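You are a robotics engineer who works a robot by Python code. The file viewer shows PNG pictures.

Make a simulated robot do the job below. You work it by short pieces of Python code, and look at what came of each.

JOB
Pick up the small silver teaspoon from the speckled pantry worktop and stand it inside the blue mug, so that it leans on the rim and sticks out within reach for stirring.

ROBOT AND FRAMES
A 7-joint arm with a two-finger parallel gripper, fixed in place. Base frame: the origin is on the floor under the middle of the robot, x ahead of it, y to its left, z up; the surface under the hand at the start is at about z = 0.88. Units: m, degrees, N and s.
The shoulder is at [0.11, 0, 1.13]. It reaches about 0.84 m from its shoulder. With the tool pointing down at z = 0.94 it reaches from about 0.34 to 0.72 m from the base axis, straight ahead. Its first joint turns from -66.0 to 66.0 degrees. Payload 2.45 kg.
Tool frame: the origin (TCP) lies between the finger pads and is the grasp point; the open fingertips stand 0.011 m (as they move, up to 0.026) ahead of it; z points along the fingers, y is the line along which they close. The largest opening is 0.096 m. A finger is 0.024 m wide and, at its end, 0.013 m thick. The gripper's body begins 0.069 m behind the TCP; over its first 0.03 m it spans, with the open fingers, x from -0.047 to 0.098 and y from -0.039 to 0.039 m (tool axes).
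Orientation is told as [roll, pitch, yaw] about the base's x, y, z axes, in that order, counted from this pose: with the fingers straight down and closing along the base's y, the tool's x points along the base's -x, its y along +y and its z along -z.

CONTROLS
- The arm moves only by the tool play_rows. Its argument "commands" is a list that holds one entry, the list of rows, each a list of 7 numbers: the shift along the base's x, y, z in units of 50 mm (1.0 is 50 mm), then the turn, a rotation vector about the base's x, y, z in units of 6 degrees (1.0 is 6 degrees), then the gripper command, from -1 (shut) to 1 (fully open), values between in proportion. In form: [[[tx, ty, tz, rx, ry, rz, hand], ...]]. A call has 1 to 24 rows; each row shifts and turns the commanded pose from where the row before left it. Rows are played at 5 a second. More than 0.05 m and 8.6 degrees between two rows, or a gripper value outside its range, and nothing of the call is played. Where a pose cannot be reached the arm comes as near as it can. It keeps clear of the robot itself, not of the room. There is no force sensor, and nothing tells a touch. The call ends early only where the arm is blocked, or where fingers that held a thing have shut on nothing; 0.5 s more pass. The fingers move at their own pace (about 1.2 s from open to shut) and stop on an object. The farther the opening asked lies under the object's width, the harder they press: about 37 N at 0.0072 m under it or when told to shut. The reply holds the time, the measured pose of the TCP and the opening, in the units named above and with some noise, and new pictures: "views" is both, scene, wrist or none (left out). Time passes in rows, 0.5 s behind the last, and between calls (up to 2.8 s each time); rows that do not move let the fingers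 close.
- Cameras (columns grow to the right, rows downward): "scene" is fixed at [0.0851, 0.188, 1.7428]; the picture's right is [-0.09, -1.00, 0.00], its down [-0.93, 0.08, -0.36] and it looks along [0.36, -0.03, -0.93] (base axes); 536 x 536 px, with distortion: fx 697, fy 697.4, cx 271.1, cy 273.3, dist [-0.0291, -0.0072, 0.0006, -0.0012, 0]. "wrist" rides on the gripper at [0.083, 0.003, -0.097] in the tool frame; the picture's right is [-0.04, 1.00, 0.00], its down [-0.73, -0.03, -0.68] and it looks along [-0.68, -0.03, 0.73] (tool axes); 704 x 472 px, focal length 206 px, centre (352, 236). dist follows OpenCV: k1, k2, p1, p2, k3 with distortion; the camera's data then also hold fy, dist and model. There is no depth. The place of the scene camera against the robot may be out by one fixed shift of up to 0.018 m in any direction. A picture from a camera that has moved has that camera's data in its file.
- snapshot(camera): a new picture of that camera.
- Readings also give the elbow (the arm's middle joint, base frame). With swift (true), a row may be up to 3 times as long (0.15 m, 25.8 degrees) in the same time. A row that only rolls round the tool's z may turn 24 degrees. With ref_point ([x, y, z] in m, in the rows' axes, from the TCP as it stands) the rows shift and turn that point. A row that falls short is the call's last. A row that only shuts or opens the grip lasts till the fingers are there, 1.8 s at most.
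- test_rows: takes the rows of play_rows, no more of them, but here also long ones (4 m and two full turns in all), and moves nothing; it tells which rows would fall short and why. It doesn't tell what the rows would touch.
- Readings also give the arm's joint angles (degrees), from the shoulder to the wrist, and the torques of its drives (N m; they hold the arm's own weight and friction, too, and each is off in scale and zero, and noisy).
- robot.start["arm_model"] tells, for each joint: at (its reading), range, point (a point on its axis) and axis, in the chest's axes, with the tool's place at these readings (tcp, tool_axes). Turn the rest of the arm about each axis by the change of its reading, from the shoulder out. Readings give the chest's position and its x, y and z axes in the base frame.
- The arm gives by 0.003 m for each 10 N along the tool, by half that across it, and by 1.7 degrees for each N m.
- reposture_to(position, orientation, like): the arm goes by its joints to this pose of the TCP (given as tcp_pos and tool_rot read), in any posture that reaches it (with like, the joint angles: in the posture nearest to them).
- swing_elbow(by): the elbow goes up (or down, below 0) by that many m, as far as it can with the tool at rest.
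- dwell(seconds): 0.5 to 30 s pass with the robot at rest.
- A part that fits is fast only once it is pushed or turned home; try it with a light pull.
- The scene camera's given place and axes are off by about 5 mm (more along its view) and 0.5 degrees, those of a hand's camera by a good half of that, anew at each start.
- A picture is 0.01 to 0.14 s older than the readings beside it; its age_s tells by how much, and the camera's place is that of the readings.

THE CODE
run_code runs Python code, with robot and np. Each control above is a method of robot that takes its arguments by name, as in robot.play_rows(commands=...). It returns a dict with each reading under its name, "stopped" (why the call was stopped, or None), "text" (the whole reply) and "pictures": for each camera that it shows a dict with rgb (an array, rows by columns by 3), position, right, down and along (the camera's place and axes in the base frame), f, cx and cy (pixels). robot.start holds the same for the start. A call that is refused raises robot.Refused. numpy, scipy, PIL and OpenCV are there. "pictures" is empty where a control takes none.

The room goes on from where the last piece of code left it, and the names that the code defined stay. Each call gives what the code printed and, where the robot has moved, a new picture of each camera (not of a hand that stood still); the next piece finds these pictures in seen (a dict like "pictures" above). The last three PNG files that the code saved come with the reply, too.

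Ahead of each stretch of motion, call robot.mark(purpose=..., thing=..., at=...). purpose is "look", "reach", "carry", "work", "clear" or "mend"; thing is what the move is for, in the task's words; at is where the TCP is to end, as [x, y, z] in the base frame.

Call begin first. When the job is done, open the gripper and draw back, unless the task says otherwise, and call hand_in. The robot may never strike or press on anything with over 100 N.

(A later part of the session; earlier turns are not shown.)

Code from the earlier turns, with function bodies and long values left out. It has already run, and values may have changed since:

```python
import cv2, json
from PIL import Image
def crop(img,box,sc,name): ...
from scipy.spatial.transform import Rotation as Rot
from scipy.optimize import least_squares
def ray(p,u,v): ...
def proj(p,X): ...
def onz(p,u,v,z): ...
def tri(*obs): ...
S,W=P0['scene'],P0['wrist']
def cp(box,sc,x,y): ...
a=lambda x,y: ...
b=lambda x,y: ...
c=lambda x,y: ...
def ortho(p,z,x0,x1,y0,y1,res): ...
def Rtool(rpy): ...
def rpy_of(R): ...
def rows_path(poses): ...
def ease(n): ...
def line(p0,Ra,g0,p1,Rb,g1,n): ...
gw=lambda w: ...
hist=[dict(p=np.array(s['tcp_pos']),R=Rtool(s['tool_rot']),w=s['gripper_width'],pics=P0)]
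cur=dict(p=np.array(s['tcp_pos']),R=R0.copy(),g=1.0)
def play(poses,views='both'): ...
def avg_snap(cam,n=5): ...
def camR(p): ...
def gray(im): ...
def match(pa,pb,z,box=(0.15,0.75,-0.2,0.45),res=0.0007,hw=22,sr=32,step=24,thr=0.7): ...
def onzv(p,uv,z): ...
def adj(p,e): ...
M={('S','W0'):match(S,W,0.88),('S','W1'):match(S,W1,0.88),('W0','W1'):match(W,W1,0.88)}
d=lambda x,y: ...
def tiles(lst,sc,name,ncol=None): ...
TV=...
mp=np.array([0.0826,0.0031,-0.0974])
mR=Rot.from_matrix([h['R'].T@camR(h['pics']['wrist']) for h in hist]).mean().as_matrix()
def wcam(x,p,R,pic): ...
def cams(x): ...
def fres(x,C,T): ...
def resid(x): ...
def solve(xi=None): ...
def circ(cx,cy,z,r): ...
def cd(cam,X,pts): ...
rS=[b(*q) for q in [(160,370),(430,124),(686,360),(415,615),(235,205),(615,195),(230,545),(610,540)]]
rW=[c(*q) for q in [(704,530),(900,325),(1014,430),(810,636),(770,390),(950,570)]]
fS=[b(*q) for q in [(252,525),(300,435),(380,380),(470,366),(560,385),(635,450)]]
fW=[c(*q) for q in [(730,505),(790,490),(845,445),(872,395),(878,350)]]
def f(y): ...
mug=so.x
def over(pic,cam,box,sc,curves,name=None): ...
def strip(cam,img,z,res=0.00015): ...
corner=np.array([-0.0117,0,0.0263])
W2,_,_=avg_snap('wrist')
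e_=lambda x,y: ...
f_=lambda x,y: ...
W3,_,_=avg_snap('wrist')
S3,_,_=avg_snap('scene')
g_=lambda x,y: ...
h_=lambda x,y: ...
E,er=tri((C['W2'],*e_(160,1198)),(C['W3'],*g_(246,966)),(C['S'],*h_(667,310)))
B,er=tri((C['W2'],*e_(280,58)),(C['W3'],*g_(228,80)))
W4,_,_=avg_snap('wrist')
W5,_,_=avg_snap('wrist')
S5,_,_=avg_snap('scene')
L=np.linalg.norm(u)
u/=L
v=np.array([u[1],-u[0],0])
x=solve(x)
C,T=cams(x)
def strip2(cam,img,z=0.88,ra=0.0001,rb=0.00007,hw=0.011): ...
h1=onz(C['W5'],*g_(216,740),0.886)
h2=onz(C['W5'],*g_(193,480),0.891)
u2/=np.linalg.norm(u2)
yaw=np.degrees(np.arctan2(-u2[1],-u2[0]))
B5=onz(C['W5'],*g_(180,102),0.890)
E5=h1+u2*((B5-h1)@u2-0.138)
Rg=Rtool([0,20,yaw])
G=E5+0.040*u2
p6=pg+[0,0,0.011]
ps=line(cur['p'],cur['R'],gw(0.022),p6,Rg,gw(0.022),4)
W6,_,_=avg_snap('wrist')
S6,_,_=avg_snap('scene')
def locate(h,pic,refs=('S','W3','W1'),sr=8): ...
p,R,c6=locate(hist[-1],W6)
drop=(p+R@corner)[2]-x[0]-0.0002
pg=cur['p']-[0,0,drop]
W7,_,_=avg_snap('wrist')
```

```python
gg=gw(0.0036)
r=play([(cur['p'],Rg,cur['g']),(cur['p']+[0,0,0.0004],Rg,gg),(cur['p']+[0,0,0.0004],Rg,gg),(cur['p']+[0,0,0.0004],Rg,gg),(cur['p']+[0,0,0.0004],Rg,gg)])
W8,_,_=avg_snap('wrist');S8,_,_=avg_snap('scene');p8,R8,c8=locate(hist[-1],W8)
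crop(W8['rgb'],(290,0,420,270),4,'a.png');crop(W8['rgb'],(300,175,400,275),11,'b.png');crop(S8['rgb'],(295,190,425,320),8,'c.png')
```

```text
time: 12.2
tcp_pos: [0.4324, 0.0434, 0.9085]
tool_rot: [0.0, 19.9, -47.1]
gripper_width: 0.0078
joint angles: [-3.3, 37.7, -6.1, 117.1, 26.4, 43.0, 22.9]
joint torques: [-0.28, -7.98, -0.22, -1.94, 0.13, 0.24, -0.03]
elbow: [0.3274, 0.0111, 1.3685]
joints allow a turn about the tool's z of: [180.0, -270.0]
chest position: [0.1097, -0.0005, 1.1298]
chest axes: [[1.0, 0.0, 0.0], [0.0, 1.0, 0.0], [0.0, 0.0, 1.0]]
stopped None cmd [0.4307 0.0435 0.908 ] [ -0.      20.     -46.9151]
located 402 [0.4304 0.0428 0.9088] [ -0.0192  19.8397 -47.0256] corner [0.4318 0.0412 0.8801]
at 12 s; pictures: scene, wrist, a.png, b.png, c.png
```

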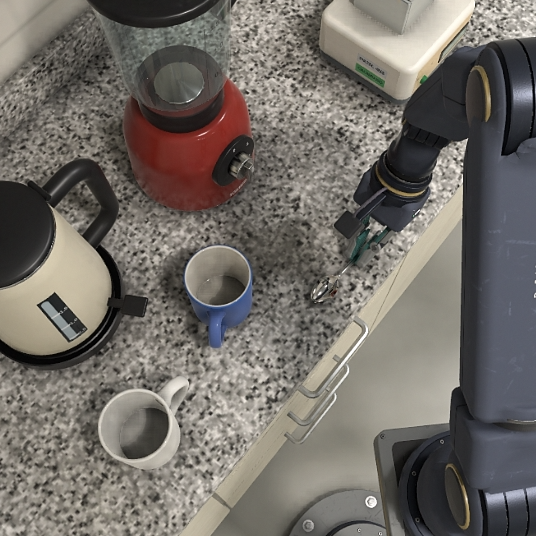

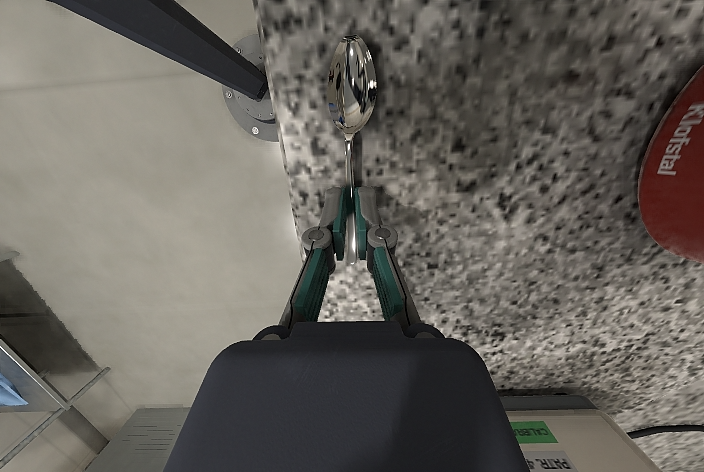

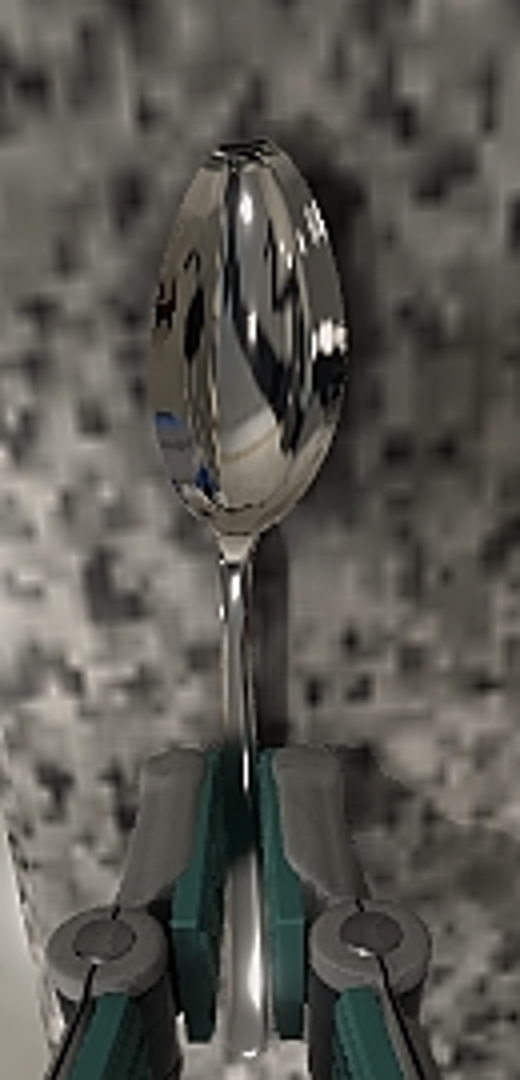

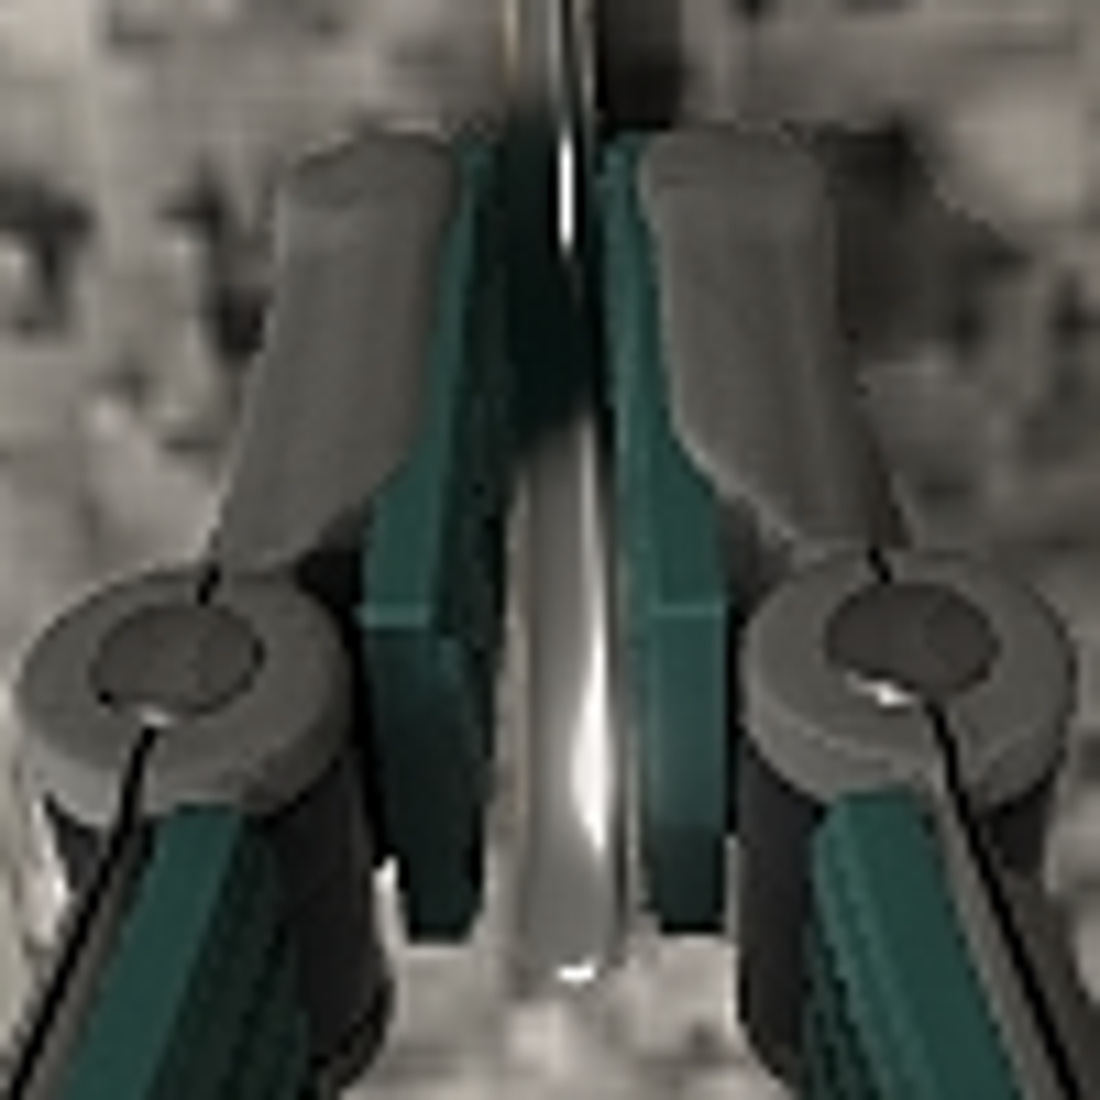

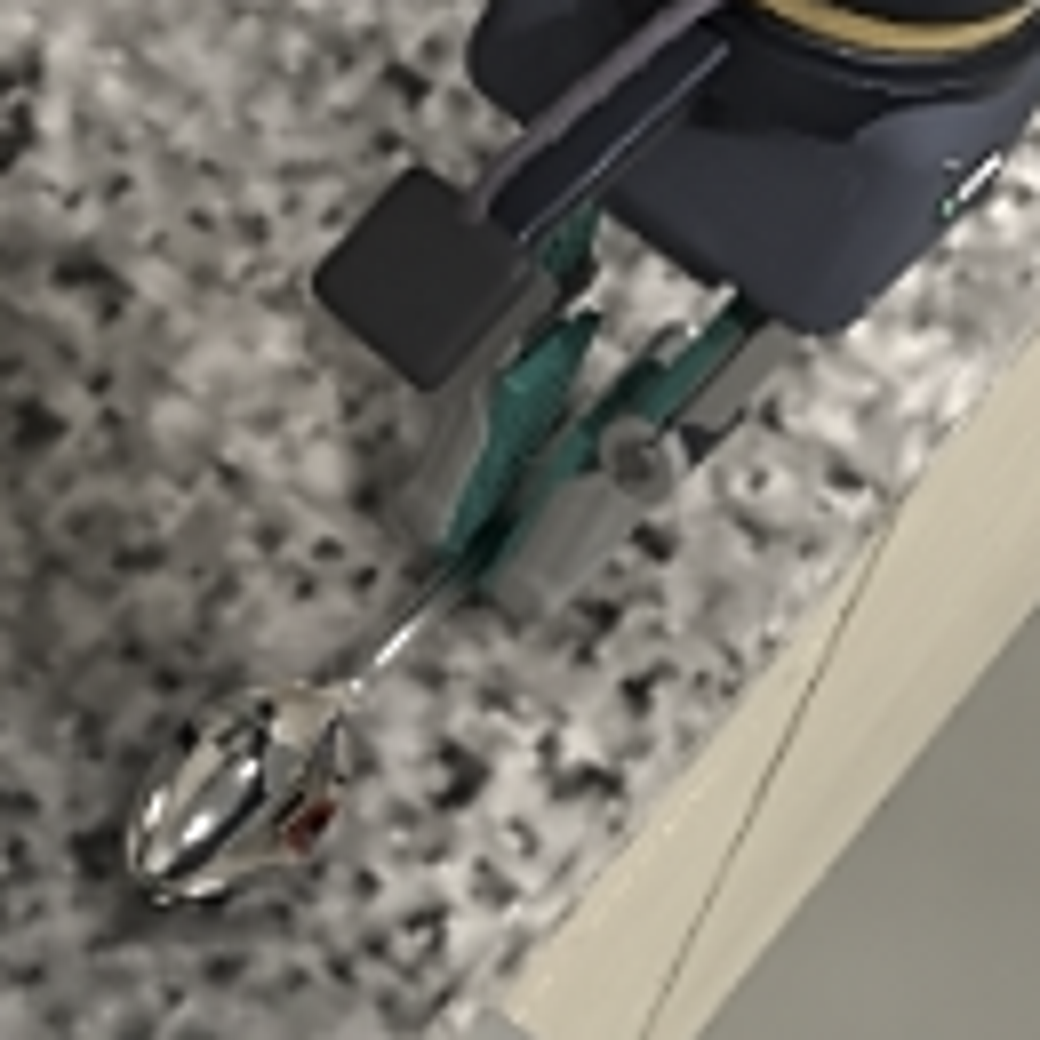

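```python
def fitc(pS,pW,y0):
    so=least_squares(lambda y:np.r_[cd(C['S'],circ(*y),pS),cd(C['W0'],circ(*y),pW)],y0,x_scale=0.01,diff_step=1e-3);print(so.x,np.abs(so.fun).max().round(1));return so.x
def f(y): return np.r_[cd(C['S'],circ(*y[:4]),rS),cd(C['W0'],circ(*y[:4]),rW),cd(C['S'],circ(*y[:2],*y[4:]),fS),cd(C['W0'],circ(*y[:2],*y[4:]),fW)]
mug=least_squares(f,mug,x_scale=0.003,diff_step=1e-4).x;print('mug',mug)
kl=fitc([(0,181),(30,187),(52,212),(55,240),(35,272),(0,286)],[(587,215),(600,192),(635,160),(690,137),(610,229),(660,219)],[0.36,0.43,1.09,0.055])
kb=fitc([(105,248),(123,285),(118,330),(85,360),(45,369),(5,358)],[(486,150),(500,110),(535,83),(575,74),(600,82)],[0.36,0.43,0.89,0.085])
wm=fitc([(98,428),(135,388),(172,424),(137,463)],[(545,18),(570,27),(597,10)],[0.22,0.33,0.97,0.04])
print('kettle handle',tri((C['S'],85,165),(C['W0'],530,230)),tri((C['S'],112,210),(C['W0'],490,192)))
print('lever',tri((C['S'],140,306),(C['W0'],492,123)))
print('white handle',tri((C['S'],183,381),(C['W0'],495,44)))
print('knob',tri((C['S'],246,168),(C['W0'],400,212),(C['W1'],605,153)))
print('blender base',[onz(C['S'],*q,0.885) for q in ((140,188),(190,211),(235,195))])
cv2_=[circ(*kl),circ(*kb),circ(*wm),circ(0.595,0.245,0.885,0.083),circ(0.595,0.245,1.25,0.065)]
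over(S,C['S'],(0,0,536,536),2,cv2_,'a.png');over(W,C['W0'],(352,0,704,472),2,cv2_,'b.png');
```

```text
mug [0.3806 0.2302 0.9754 0.038  0.8846 0.0345]
[0.4019 0.4439 1.0933 0.0606] 3.5
[0.4014 0.4436 0.8896 0.0922] 3.4
[0.2189 0.3302 0.979  0.0403] 1.8
kettle handle (array([0.4831, 0.3591, 1.0719]), [0.0007, 0.0007]) (array([0.4835, 0.3531, 0.9607]), [0.0007, 0.0007])
lever (array([0.3714, 0.3293, 0.9206]), [0.0004, 0.0004])
white handle (array([0.2705, 0.2809, 0.9391]), [0.0015, 0.0015])
knob (array([0.5231, 0.1851, 0.9639]), [0.0014, 0.0008, 0.0006])
blender base [array([0.5528, 0.3295, 0.885 ]), array([0.5114, 0.2637, 0.885 ]), array([0.5294, 0.2015, 0.885 ])]
at 12 s; pictures: a.png, b.png
```

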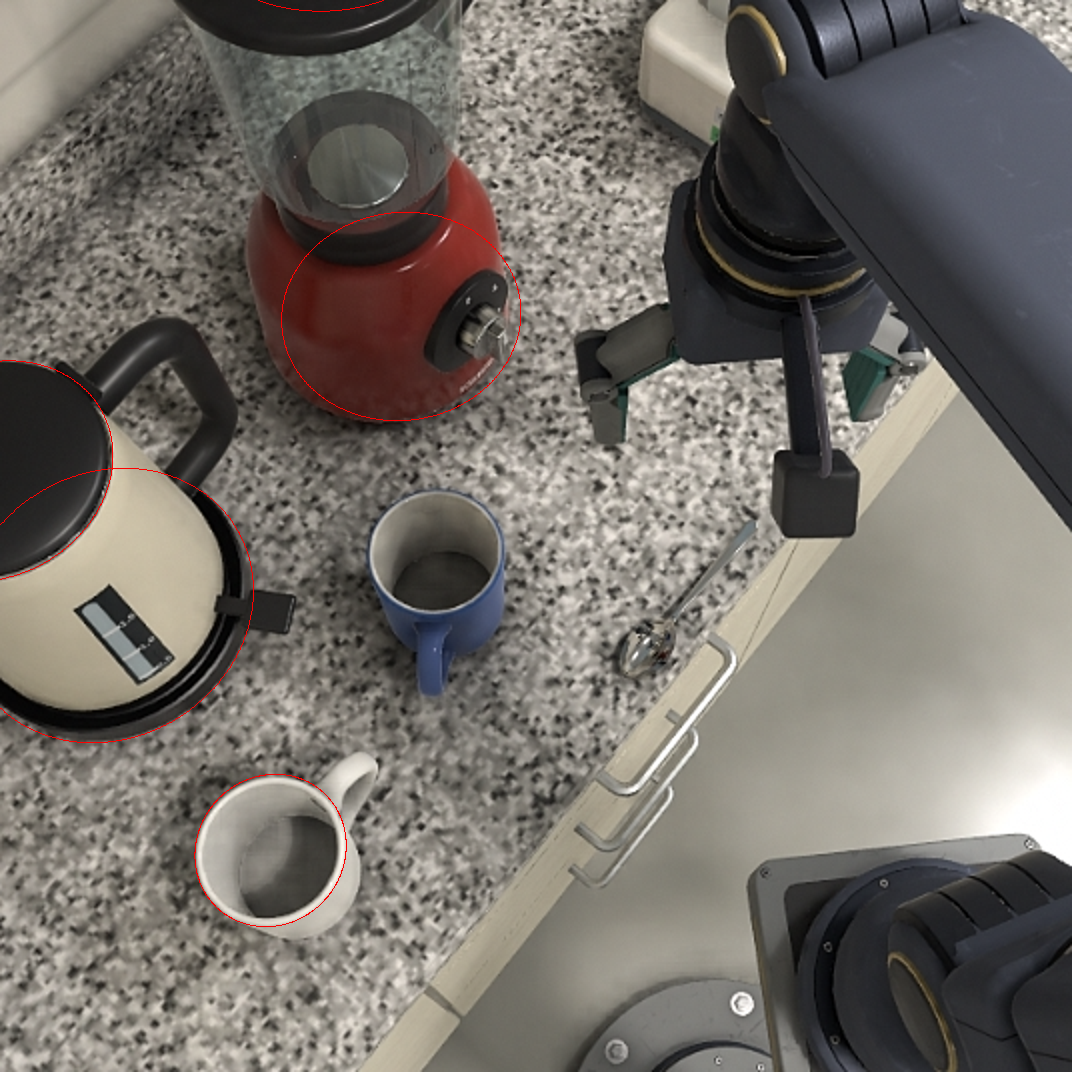

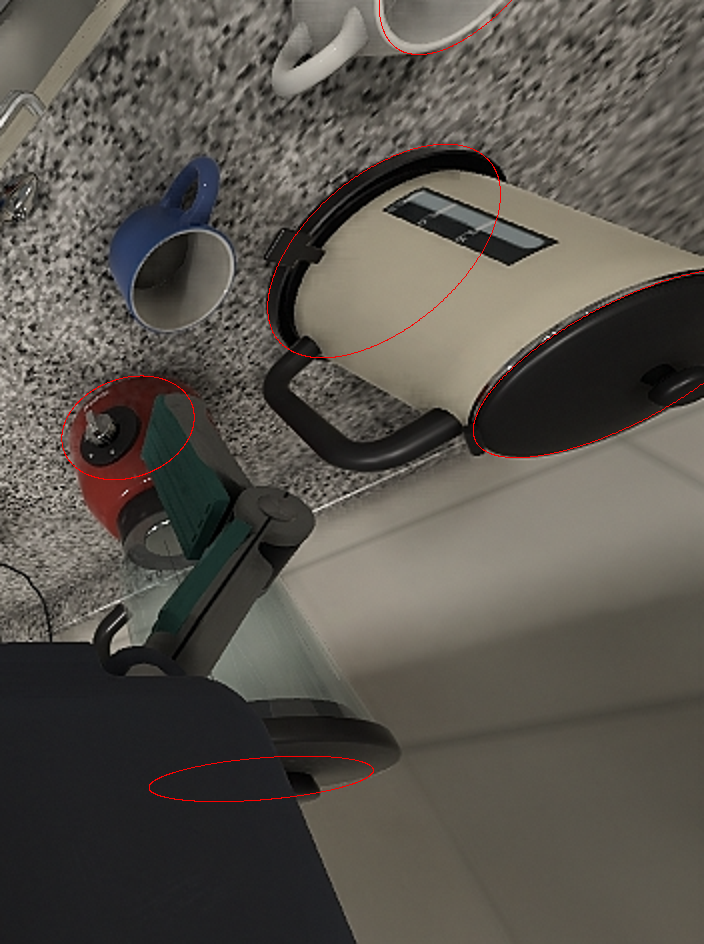

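```python
p3_,R3_=T['W3']
for (wu,wv),(su,sv) in (((290+446/4-.5,927/4-.5),h_(512,130)),((290+33/4-.5,938/4-.5),h_(768,340))):
    X,er=tri((C['W3'],wu,wv),(C['S'],su,sv));print('knuckle cap',R3_.T@(X-p3_),er)
def boxpts(lo,hi,n=7):
    g=np.stack(np.meshgrid(*[np.linspace(a_,b_,n) for a_,b_ in zip(lo,hi)]),-1).reshape(-1,3);return g
camp=mp+x[7:10]
cambox=camp+boxpts([-0.0145,-0.0145,-0.03],[0.0145,0.0145,0.0])@mR.T
body=boxpts([-0.047,-0.043,-0.13],[0.047,0.043,-0.069])
def edges(lo,hi):
    import itertools
    c_=np.array(list(itertools.product(*zip(lo,hi))));return [c_[[i,j]] for i in range(8) for j in range(i) if (c_[i]!=c_[j]).sum()==1]
def wire(p,R): return [p+(camp+e@mR.T)@R.T for e in edges([-0.0145,-0.0145,-0.03],[0.0145,0.0145,0.0])]+[p+e@R.T for e in edges([-0.047,-0.043,-0.13],[0.047,0.043,-0.069])]
over(S,C['S'],(270,60,490,290),4,wire(*T['W0']),'a.png');over(S8,C['S'],(300,130,460,310),5,wire(p8,R8),'b.png')
over(S8,C['S'],(85,360,205,480),7,[circ(*wm),circ(*wm[:2],0.88,0.036)],'c.png')
tip_t=R8.T@(onz(c8,*g_(243,140),0.890)-p8);end_t=R8.T@(onz(c8,*g_(249,1057),0.882)-p8);print(tip_t,end_t)
```

```text
knuckle cap [ 0.0163  0.025  -0.0237] [0.0004, 0.0004]
knuckle cap [ 0.0123 -0.0258 -0.0202] [0.0006, 0.0006]
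[0.0847 0.0032 0.0506] [-0.0489 -0.0007  0.0108]
at 12 s; pictures: a.png, b.png, c.png
```

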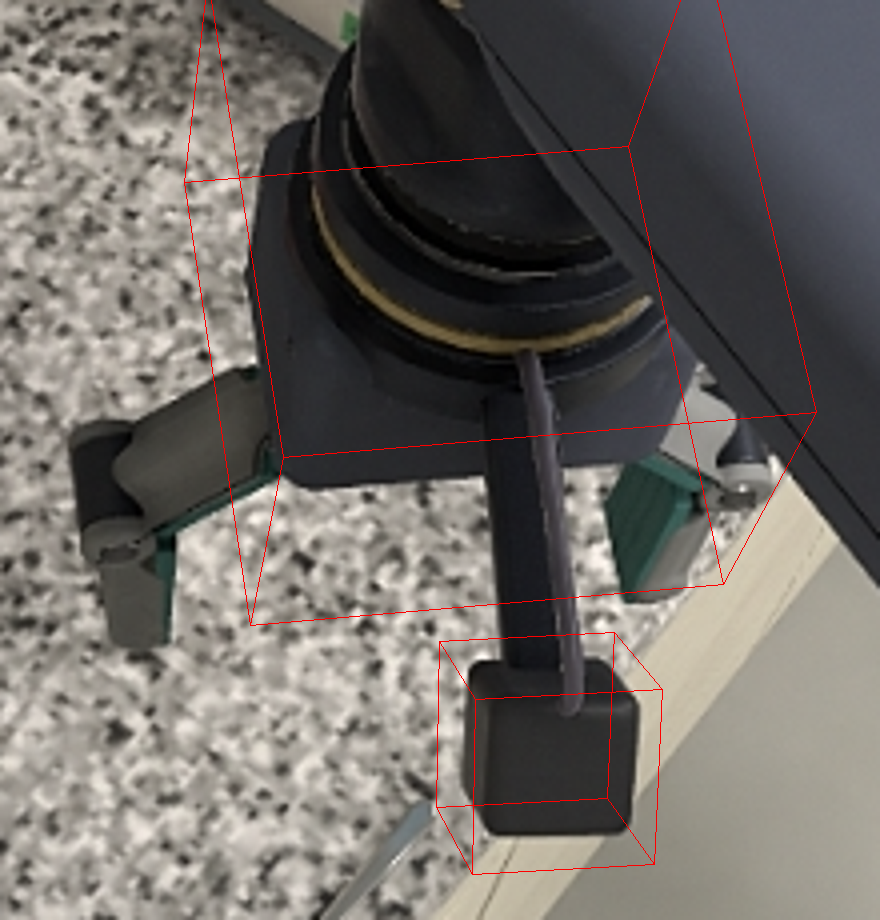

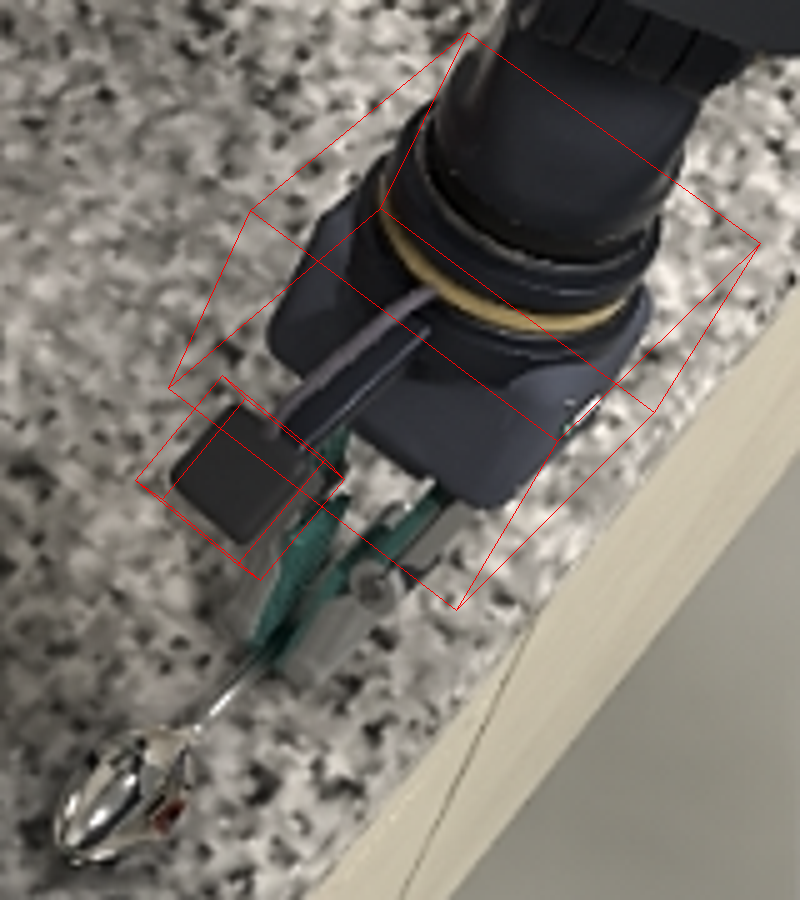

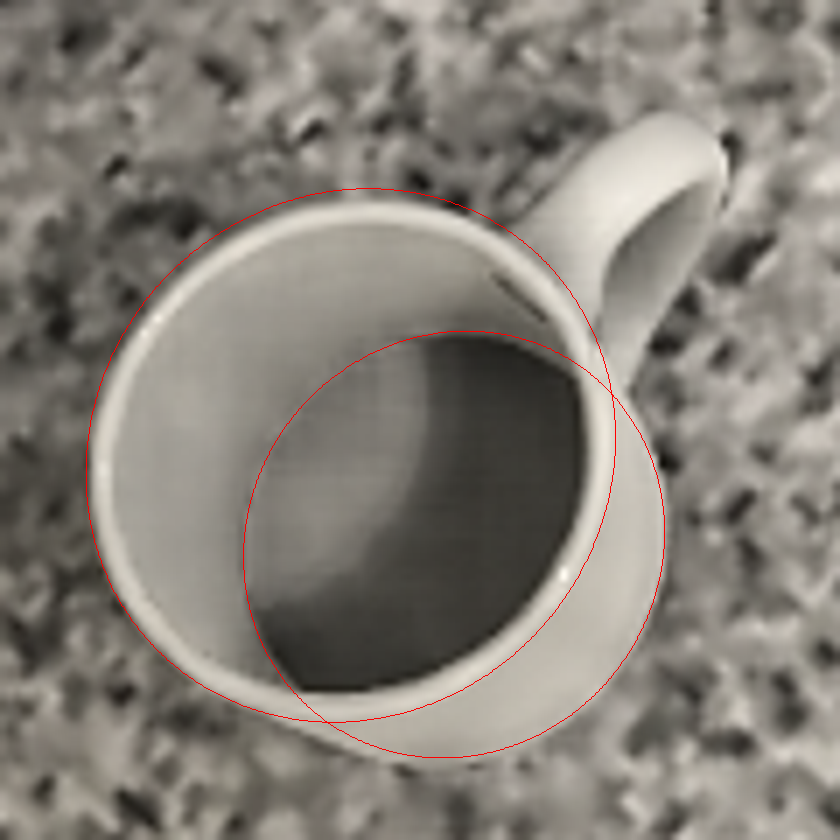

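```python
cambox=camp+boxpts([-0.013,-0.013,-0.026],[0.013,0.013,0.0])@mR.T
an=np.linspace(0,2*np.pi,24,endpoint=False)
body=np.vstack([boxpts([-0.047,-0.039,-0.10],[0.035,0.039,-0.069])]+[np.c_[rr*np.cos(an),rr*np.sin(an),np.full(24,z)] for z,rr in ((-0.11,.04),(-0.13,.04),(-0.15,.04),(-0.18,.04),(-0.2166,.045),(-0.25,.04))]+[np.linspace([0.03,0,-0.11],[0.09,0,-0.11],8)])
def fingers(w):
    o=[boxpts([-0.012,w/2,-0.016],[0.012,w/2+0.014,0.0263],9),boxpts([-0.016,w/2+0.004,-0.030],[0.016,w/2+0.021,-0.014]),boxpts([-0.013,w/2+0.004,-0.069],[0.013,0.031,-0.030])]
    o=np.vstack(o);return np.vstack([o,o*[1,-1,1]])
u8=R8[:,0]*[1,1,0];u8/=np.linalg.norm(u8);v8=np.array([u8[1],-u8[0],0]);E8=p8+R8@end_t;E8[2]=0.88
sp=[E8+l*u8+[0,0,h]+yy*v8 for l,h,yy in [(l,0.001+l*0.11,0) for l in np.linspace(0,0.09,30)]+[(0.102,0.002,0.003),(0.113,0,0.004),(0.126,0.002,0.004),(0.113,0.009,0.018),(0.113,0.009,-0.012),(0.139,0.01,0.004)]]
spoon_t=(np.array(sp)-p8)@R8
def dcyl(X,c_,r0,r1,z0,z1):
    rr=np.linalg.norm(X[:,:2]-c_,axis=1);return np.hypot(np.maximum(np.maximum(r0-rr,rr-r1),0),np.maximum(np.maximum(z0-X[:,2],X[:,2]-z1),0)).min()
def clear(p,R,w):
    F=p+fingers(w)@R.T;Bd=p+np.vstack([body,cambox])@R.T;Sp=p+spoon_t@R.T;A=np.vstack([F,Bd,Sp])
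    dm=lambda X:min(dcyl(X,mug[:2],0.0355,0.040,0.88,mug[2]+0.001),dcyl(X,[0.322,0.239],0,0.018,0.88,0.968))
    return dict(fing=dm(F),spoon=dm(Sp),body=dm(Bd),white=min(dcyl(A,wm[:2],0,0.041,0.88,0.979),dcyl(A,[0.26,0.29],0,0.017,0.88,0.968)),
      kettle=min(dcyl(A,kl[:2],0,0.08,0.88,0.97),dcyl(A,kl[:2],0,0.072,0.97,1.04),dcyl(A,kl[:2],0,0.066,1.04,1.11),dcyl(A,[0.371,0.33],0,0.02,0.88,0.93),dcyl(A,[0.47,0.37],0,0.035,0.88,1.09)),blender=dcyl(A,[0.595,0.25],0,0.1,0.88,1.28),table=A[:,2].min()-0.88)
def place(yw,tau,sc,dz=0.0):
    R=Rtool([0,-tau,yw]);uu=np.array([-np.cos(np.radians(yw)),-np.sin(np.radians(yw)),0])
    p=np.r_[mug[:2],0]+sc*uu-R@corner;p[2]=mug[4]+dz-(R@tip_t)[2];return p,R,uu
for yw in (-50,-54):
  for tau in (48,52,55):
    for sc in (-0.020,-0.024):
        p,R,uu=place(yw,tau,sc,0.001);print(yw,tau,sc,'tip s',round((p+R@tip_t-np.r_[mug[:2],0])@uu,3),{k:round(1000*q) for k,q in clear(p,R,0.015).items()})
```

```text
-50 48 -0.02 tip s 0.026 {'fing': 3, 'spoon': 9, 'body': 40, 'white': 15, 'kettle': 47, 'blender': 86, 'table': 6}
-50 48 -0.024 tip s 0.022 {'fing': 3, 'spoon': 13, 'body': 38, 'white': 17, 'kettle': 47, 'blender': 84, 'table': 6}
-50 52 -0.02 tip s 0.02 {'fing': 3, 'spoon': 15, 'body': 37, 'white': 14, 'kettle': 47, 'blender': 86, 'table': 6}
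-50 52 -0.024 tip s 0.016 {'fing': 3, 'spoon': 16, 'body': 35, 'white': 16, 'kettle': 46, 'blender': 84, 'table': 6}
-50 55 -0.02 tip s 0.015 {'fing': 3, 'spoon': 17, 'body': 35, 'white': 14, 'kettle': 48, 'blender': 86, 'table': 6}
-50 55 -0.024 tip s 0.011 {'fing': 3, 'spoon': 17, 'body': 33, 'white': 15, 'kettle': 47, 'blender': 84, 'table': 6}
-54 48 -0.02 tip s 0.026 {'fing': 3, 'spoon': 9, 'body': 41, 'white': 25, 'kettle': 36, 'blender': 87, 'table': 6}
-54 48 -0.024 tip s 0.022 {'fing': 3, 'spoon': 13, 'body': 39, 'white': 26, 'kettle': 35, 'blender': 85, 'table': 6}
-54 52 -0.02 tip s 0.02 {'fing': 3, 'spoon': 15, 'body': 39, 'white': 25, 'kettle': 34, 'blender': 87, 'table': 6}
-54 52 -0.024 tip s 0.016 {'fing': 3, 'spoon': 16, 'body': 37, 'white': 26, 'kettle': 34, 'blender': 85, 'table': 6}
-54 55 -0.02 tip s 0.015 {'fing': 3, 'spoon': 17, 'body': 37, 'white': 24, 'kettle': 35, 'blender': 87, 'table': 6}
-54 55 -0.024 tip s 0.011 {'fing': 3, 'spoon': 17, 'body': 34, 'white': 25, 'kettle': 34, 'blender': 85, 'table': 6}
at 12 s; pictures: none, as the robot has not moved
```

```python
pf,Rf,uu=place(-54,54,-0.021,0.002)
pa=pf+np.array([0,0,0.108])-0.004*uu
def bez(Ps,t): 
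    Ps=[np.array(q,float) for q in Ps]
    while len(Ps)>1:Ps=[q0+(q1-q0)*t for q0,q1 in zip(Ps[:-1],Ps[1:])]
    return Ps[0]
pl=cur['p']+[0,0,0.022]
def carry(pl,n=16):
    rv=Rot.from_matrix(Rf@Rg.T).as_rotvec()
    return [(bez([pl,pl+[0,0,0.11],pa+[0.015,-0.09,0.015],pa],t),Rot.from_rotvec(rv*t).as_matrix()@Rg,gg) for t in ease(n)]
lift=[(cur['p']+[0,0,h],Rg,gg) for h in (0,0.004,0.012,0.022)]
path=carry(pl)
for p,R,_ in path:print(p,{k:round(1000*q) for k,q in clear(p,R,0.008).items()})
print(robot.test_rows(commands=[rows_path(lift+path[1:]+[(pf,Rf,gg)])])['text'])
robot.mark(purpose='carry',thing='small silver teaspoon',at=[float(q) for q in pf])
r=play(lift)
W9,_,_=avg_snap('wrist')
tiles([(W8['rgb'],(300,20,400,275)),(W9['rgb'],(300,20,400,275))],4,'a.png')
```

```text
[0.4307 0.0435 0.93  ] {'fing': 127, 'spoon': 75, 'body': 117, 'white': 187, 'kettle': 194, 'blender': 124, 'table': 21}
[0.4306 0.0439 0.942 ] {'fing': 128, 'spoon': 75, 'body': 119, 'white': 187, 'kettle': 194, 'blender': 123, 'table': 30}
[0.43   0.0456 0.9568] {'fing': 127, 'spoon': 74, 'body': 120, 'white': 187, 'kettle': 193, 'blender': 121, 'table': 41}
[0.4287 0.0491 0.9735] {'fing': 125, 'spoon': 72, 'body': 123, 'white': 186, 'kettle': 191, 'blender': 119, 'table': 52}
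[0.4266 0.0549 0.9914] {'fing': 121, 'spoon': 68, 'body': 125, 'white': 183, 'kettle': 188, 'blender': 113, 'table': 64}
[0.4237 0.0634 1.0096] {'fing': 114, 'spoon': 62, 'body': 128, 'white': 178, 'kettle': 184, 'blender': 105, 'table': 76}
[0.4199 0.0746 1.0273] {'fing': 107, 'spoon': 55, 'body': 131, 'white': 172, 'kettle': 178, 'blender': 98, 'table': 87}
[0.4154 0.0884 1.0437] {'fing': 101, 'spoon': 45, 'body': 135, 'white': 165, 'kettle': 171, 'blender': 95, 'table': 98}
[0.4104 0.1044 1.0583] {'fing': 95, 'spoon': 36, 'body': 138, 'white': 157, 'kettle': 163, 'blender': 94, 'table': 105}
[0.4051 0.122  1.0706] {'fing': 91, 'spoon': 27, 'body': 139, 'white': 149, 'kettle': 148, 'blender': 87, 'table': 111}
[0.3998 0.1406 1.0804] {'fing': 88, 'spoon': 22, 'body': 137, 'white': 140, 'kettle': 129, 'blender': 82, 'table': 116}
[0.3947 0.1594 1.0875] {'fing': 88, 'spoon': 22, 'body': 134, 'white': 133, 'kettle': 111, 'blender': 81, 'table': 118}
[0.3901 0.1777 1.0921] {'fing': 89, 'spoon': 25, 'body': 131, 'white': 126, 'kettle': 96, 'blender': 82, 'table': 120}
[0.3862 0.1948 1.0944] {'fing': 91, 'spoon': 31, 'body': 130, 'white': 121, 'kettle': 83, 'blender': 86, 'table': 120}
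[0.383  0.21   1.0949] {'fing': 92, 'spoon': 35, 'body': 128, 'white': 110, 'kettle': 73, 'blender': 88, 'table': 118}
[0.3805 0.2228 1.0942] {'fing': 92, 'spoon': 34, 'body': 127, 'white': 100, 'kettle': 64, 'blender': 88, 'table': 117}
[0.3788 0.2328 1.0929] {'fing': 92, 'spoon': 29, 'body': 126, 'white': 92, 'kettle': 54, 'blender': 87, 'table': 115}
every row is in reach
time: 13.2
tcp_pos: [0.4302, 0.0429, 0.93]
tool_rot: [0.0, 19.8, -47.0]
gripper_width: 0.0078
joint angles: [-4.0, 34.4, -6.9, 117.2, 25.1, 46.0, 24.5]
joint torques: [-0.34, -9.13, -0.47, -2.47, 0.14, 0.59, 0.06]
elbow: [0.3149, 0.0138, 1.3802]
joints allow a turn about the tool's z of: [180.0, -280.0]
chest position: [0.1097, -0.0005, 1.1298]
chest axes: [[1.0, 0.0, 0.0], [0.0, 1.0, 0.0], [0.0, 0.0, 1.0]]
stopped None cmd [0.4307 0.0435 0.93  ] [ -0.      20.     -46.9151]
at 13 s; pictures: scene, wrist, a.png
```

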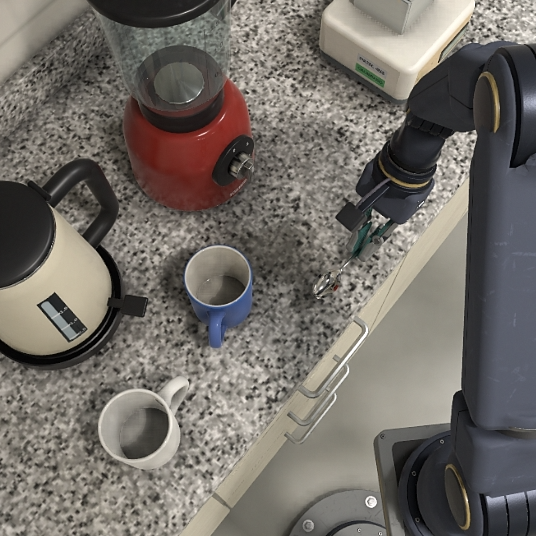

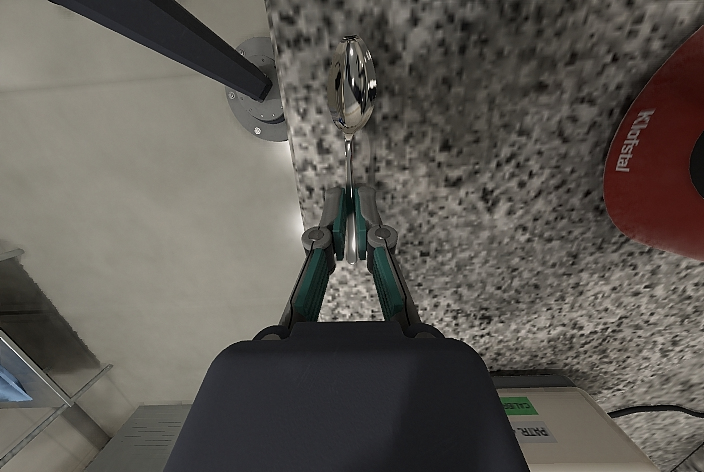

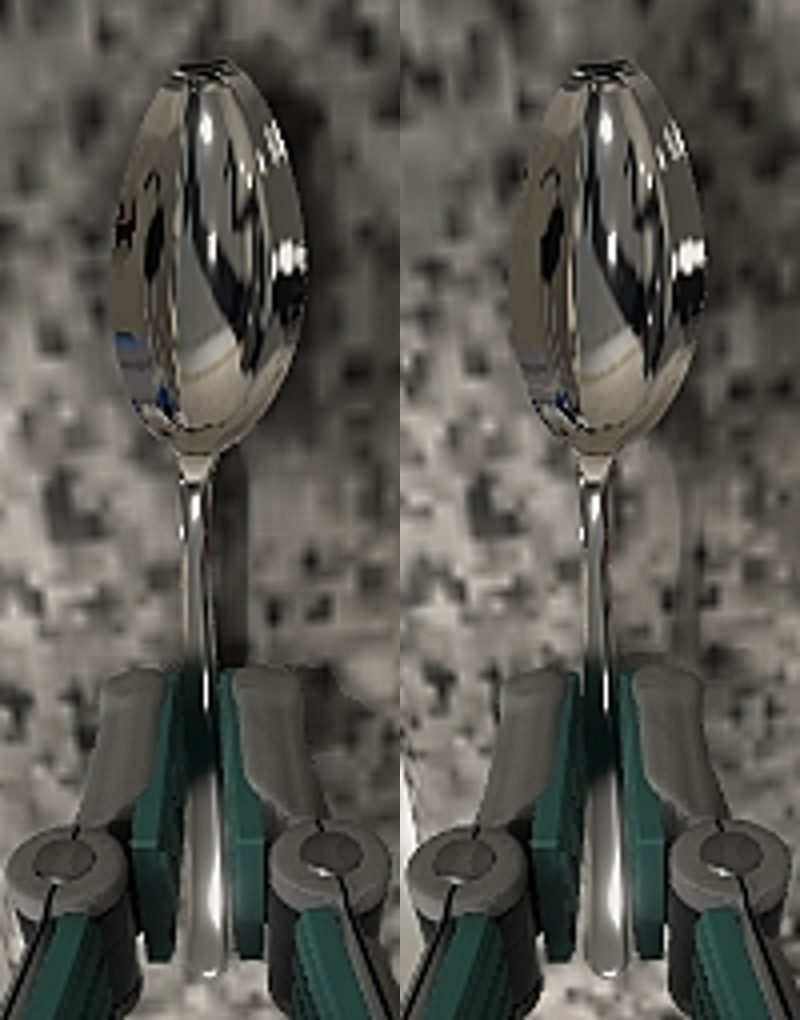

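```python
robot.mark(purpose='carry',thing='small silver teaspoon',at=[float(q) for q in pf])
r=play(path)
W10,_,_=avg_snap('wrist');S10,_,_=avg_snap('scene')
p10,R10,c10=locate(hist[-1],W10,refs=('S','W0','W1'))
cv=[circ(*mug[:4]),circ(*mug[:2],*mug[4:]),circ(*mug[:2],0.88,0.036)]
over(W10,c10,(230,0,480,280),4,cv,'a.png');over(S10,C['S'],(60,170,330,480),3,cv,'b.png');
```

```text
time: 16.9
tcp_pos: [0.3781, 0.233, 1.0938]
tool_rot: [0.4, -54.2, -54.2]
gripper_width: 0.0078
joint angles: [-54.6, 28.1, 14.8, 105.8, -49.1, 88.3, 144.8]
joint torques: [-0.45, -8.4, -0.14, -3.39, -0.72, 0.96, 0.05]
elbow: [0.2063, 0.1472, 1.3992]
joints allow a turn about the tool's z of: [30.0, -330.0]
chest position: [0.1097, -0.0005, 1.1298]
chest axes: [[1.0, 0.0, 0.0], [0.0, 1.0, 0.0], [0.0, 0.0, 1.0]]
stopped None cmd [0.3788 0.2328 1.0929] [  0. -54. -54.]
located 164 [0.3768 0.2332 1.0933] [  0.3943 -54.2129 -54.2021] corner [0.3934 0.2104 1.0875]
at 17 s; pictures: scene, wrist, a.png, b.png
```

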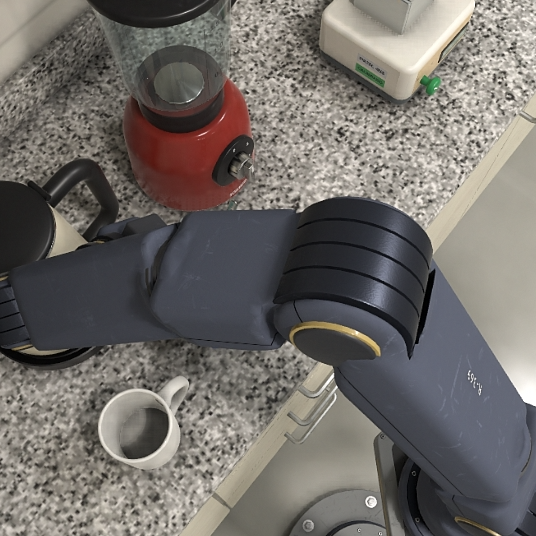

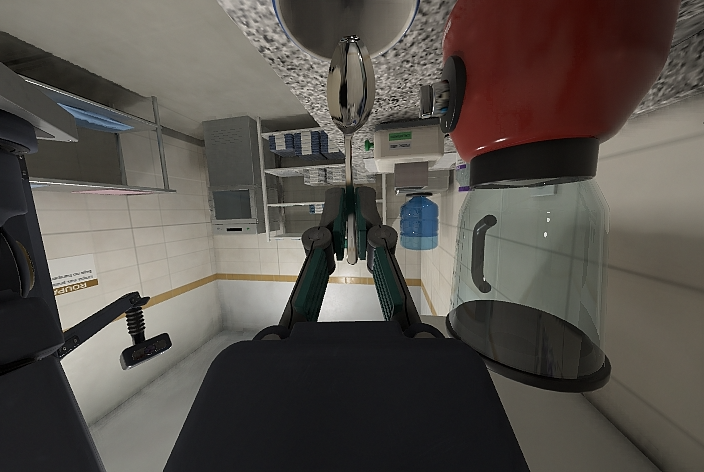

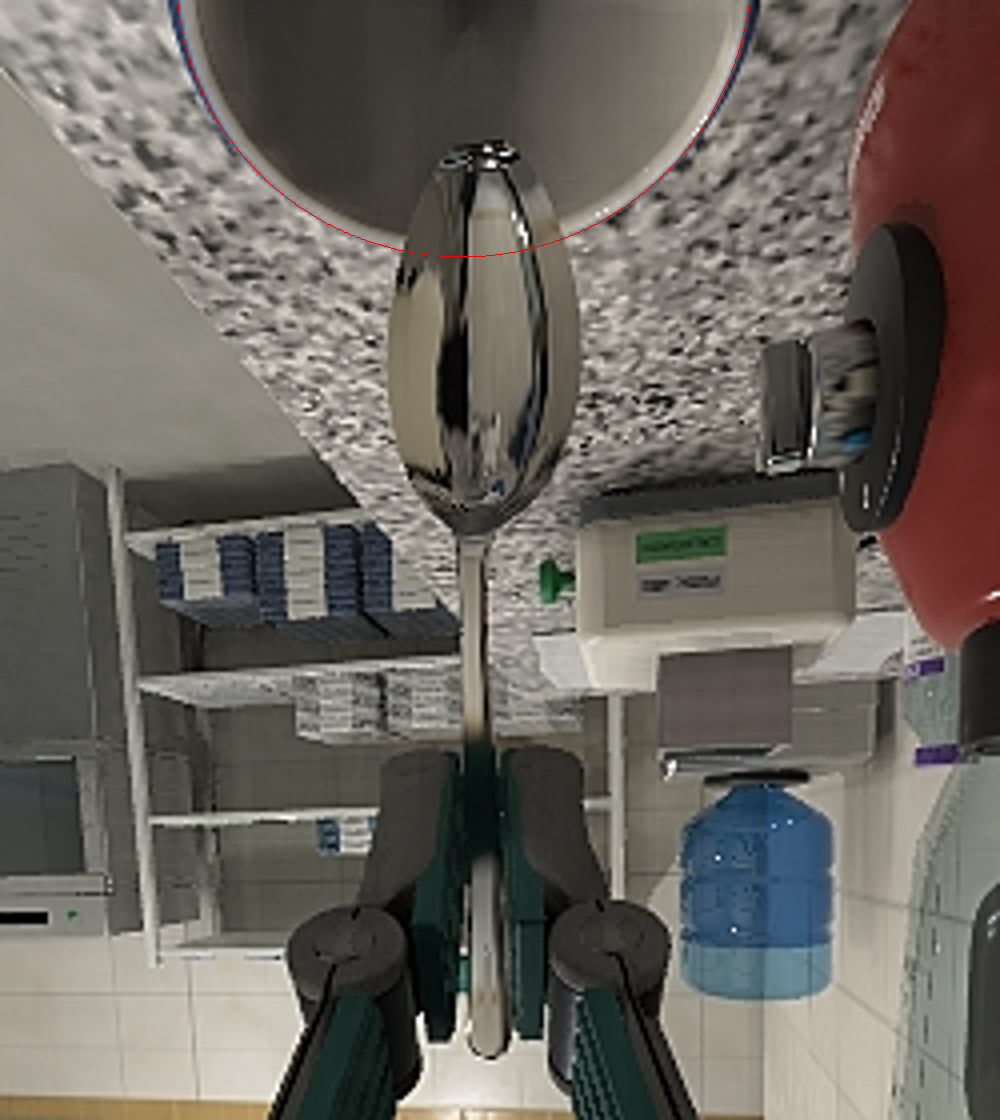

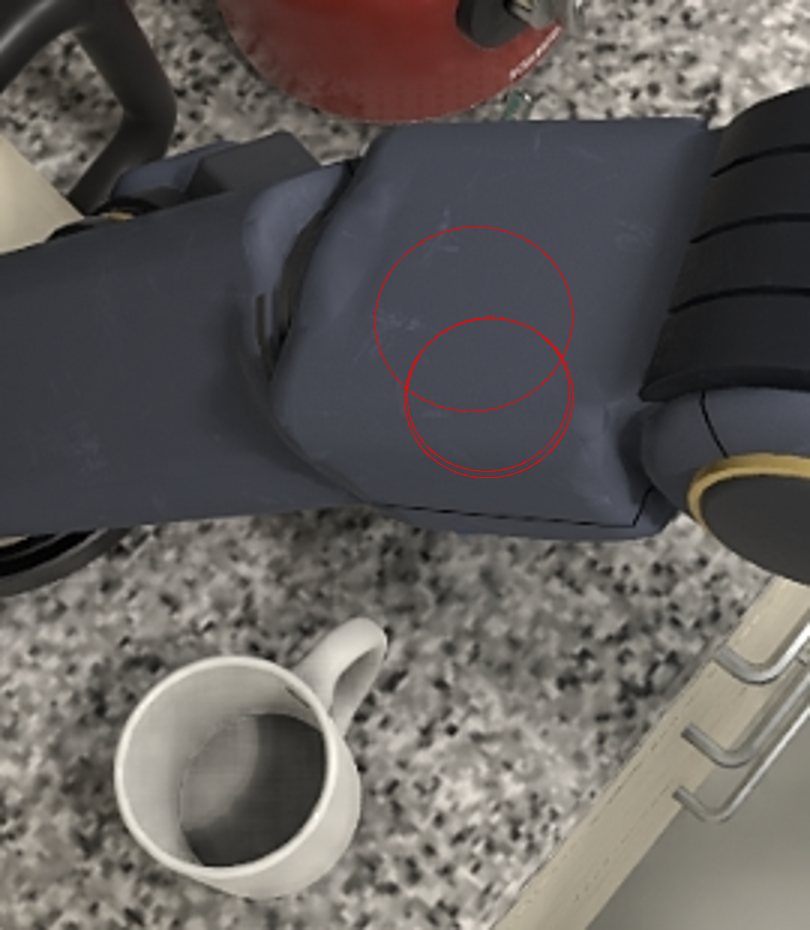

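```python
pf2=pf+np.array([0.0013,-0.0003,-0.0005])
robot.mark(purpose='carry',thing='small silver teaspoon',at=[float(q) for q in pf2])
ps=[(cur['p']+(pf2-cur['p'])*t,Rf,gg) for t in (0,0.08,0.22,0.39,0.56,0.71,0.83,0.92,0.97,1)]
print([round(1000*min(clear(p,R,0.008).values())) for p,R,_ in ps])
r=play(ps)
W11,_,_=avg_snap('wrist');S11,_,_=avg_snap('scene')
h=hist[-1];c11=wcam(x,h['p'],h['R'],W11)
over(W11,c11,(230,0,480,280),4,cv,'a.png');over(S11,C['S'],(60,170,330,480),3,cv,'b.png');
```

```text
[29, 25, 22, 17, 17, 17, 15, 11, 6, 3]
time: 18.9
tcp_pos: [0.3771, 0.235, 0.9856]
tool_rot: [0.4, -54.2, -54.2]
gripper_width: 0.0078
joint angles: [-54.0, 42.7, 16.1, 107.6, -54.4, 80.1, 158.5]
joint torques: [-0.73, -8.35, 0.37, -2.12, -0.22, 0.45, 0.08]
elbow: [0.2459, 0.1983, 1.3502]
joints allow a turn about the tool's z of: [10.0, -340.0]
chest position: [0.1097, -0.0005, 1.1298]
chest axes: [[1.0, 0.0, 0.0], [0.0, 1.0, 0.0], [0.0, 0.0, 1.0]]
stopped None cmd [0.3777 0.2357 0.9844] [ -0. -54. -54.]
at 19 s; pictures: scene, wrist, a.png, b.png
```

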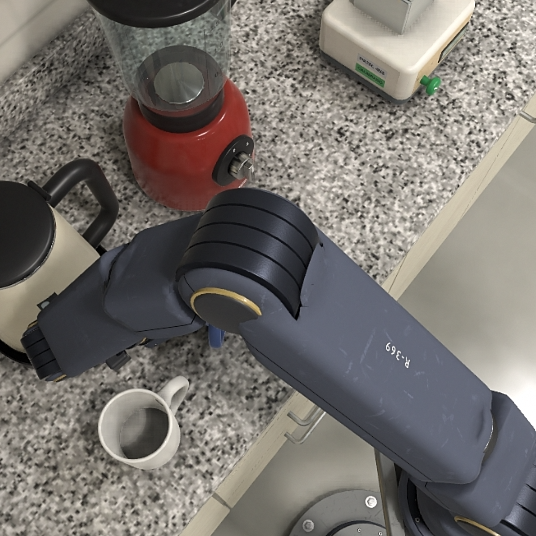

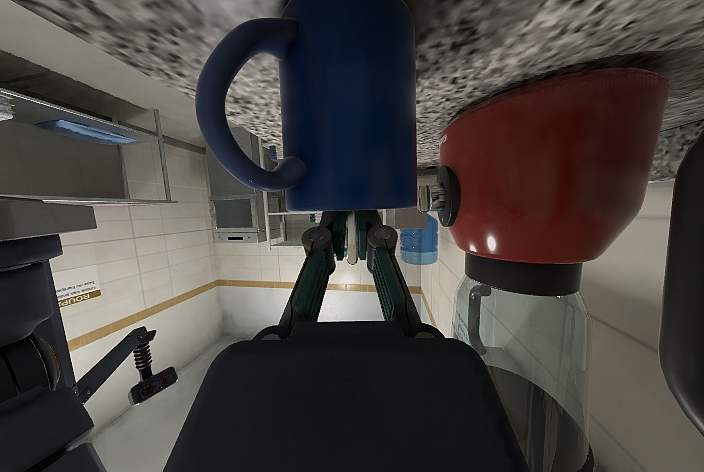

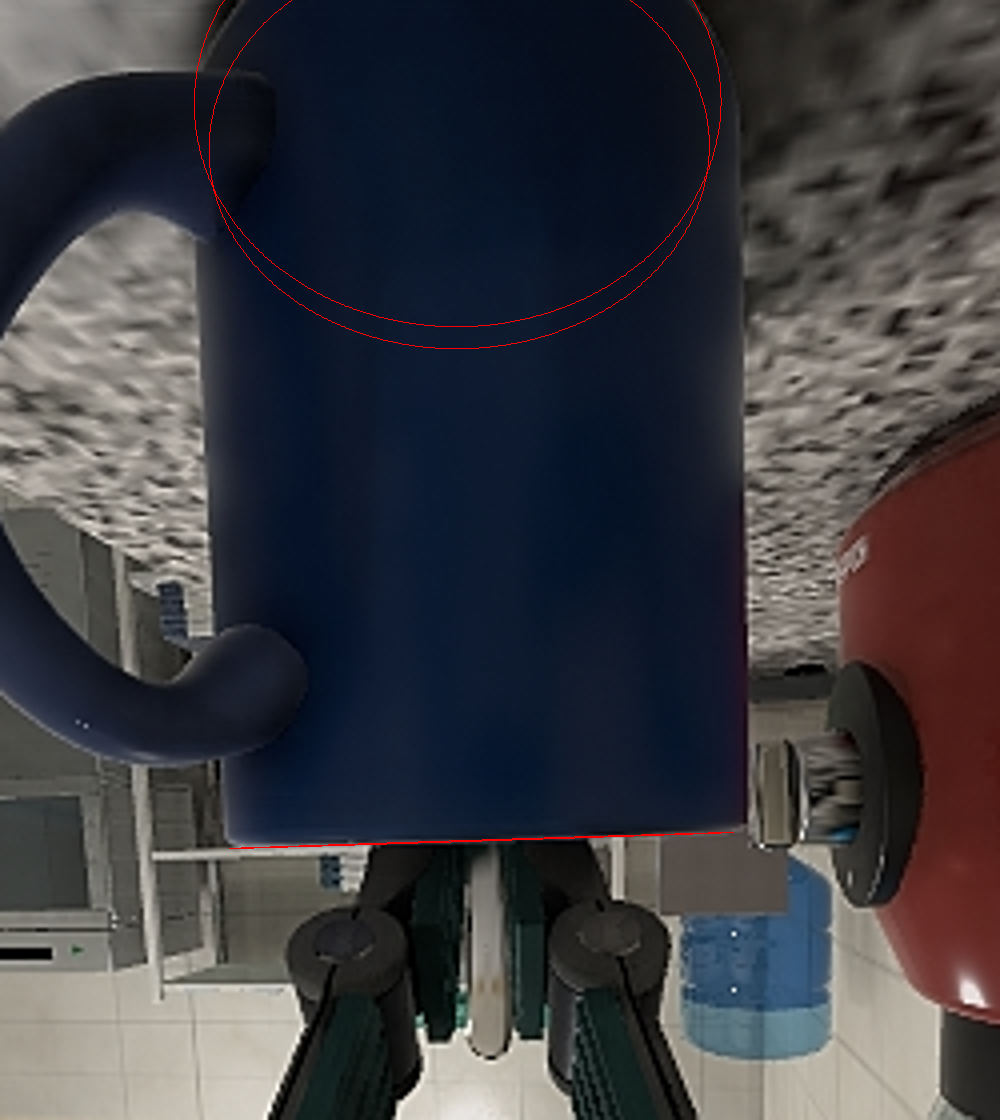

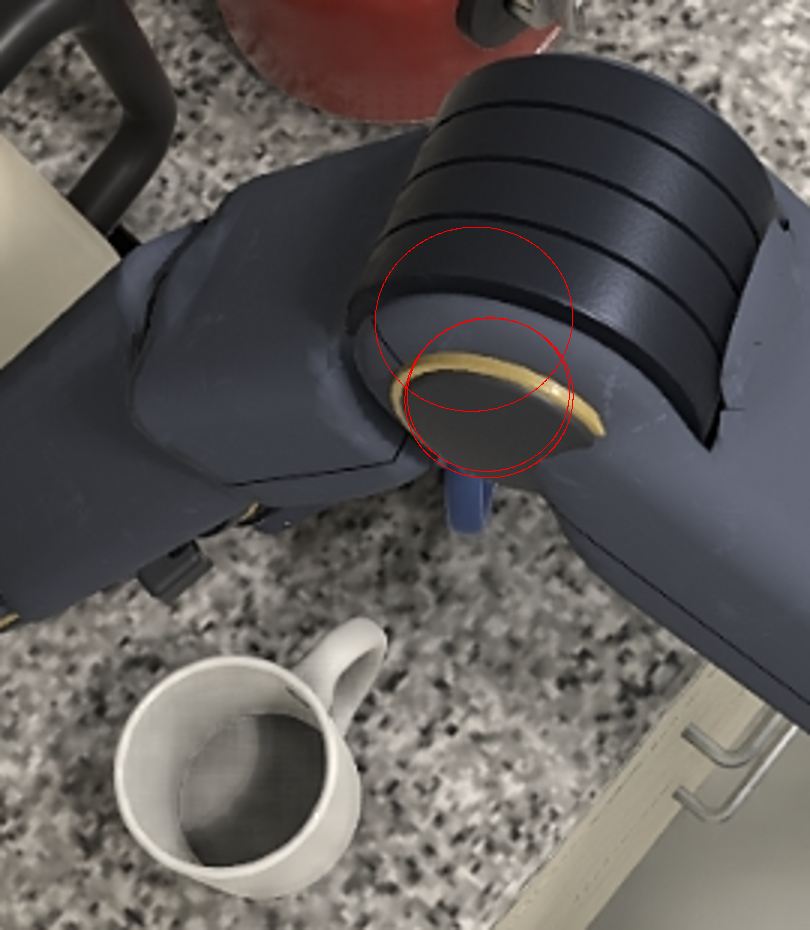

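```python
robot.mark(purpose='clear',thing='small silver teaspoon',at=[float(q) for q in cur['p']])
go=gw(0.016)
r=play([(cur['p'],Rf,gg),(cur['p'],Rf,go)])
W12,_,_=avg_snap('wrist')
tiles([(W11['rgb'],(280,190,420,290)),(W12['rgb'],(280,190,420,290))],5,'a.png')
```

```text
time: 19.9
tcp_pos: [0.3782, 0.2348, 0.9846]
tool_rot: [-0.4, -53.9, -53.8]
gripper_width: 0.0155
joint angles: [-53.8, 42.7, 16.2, 107.6, -54.2, 79.9, 158.1]
joint torques: [-0.11, -10.0, 0.31, -2.36, -0.36, 1.05, -0.02]
elbow: [0.2459, 0.1983, 1.3502]
joints allow a turn about the tool's z of: [10.0, -340.0]
chest position: [0.1097, -0.0005, 1.1298]
chest axes: [[1.0, 0.0, 0.0], [0.0, 1.0, 0.0], [0.0, 0.0, 1.0]]
stopped None cmd [0.3777 0.2357 0.9844] [ -0. -54. -54.]
at 20 s; pictures: scene, wrist, a.png
```

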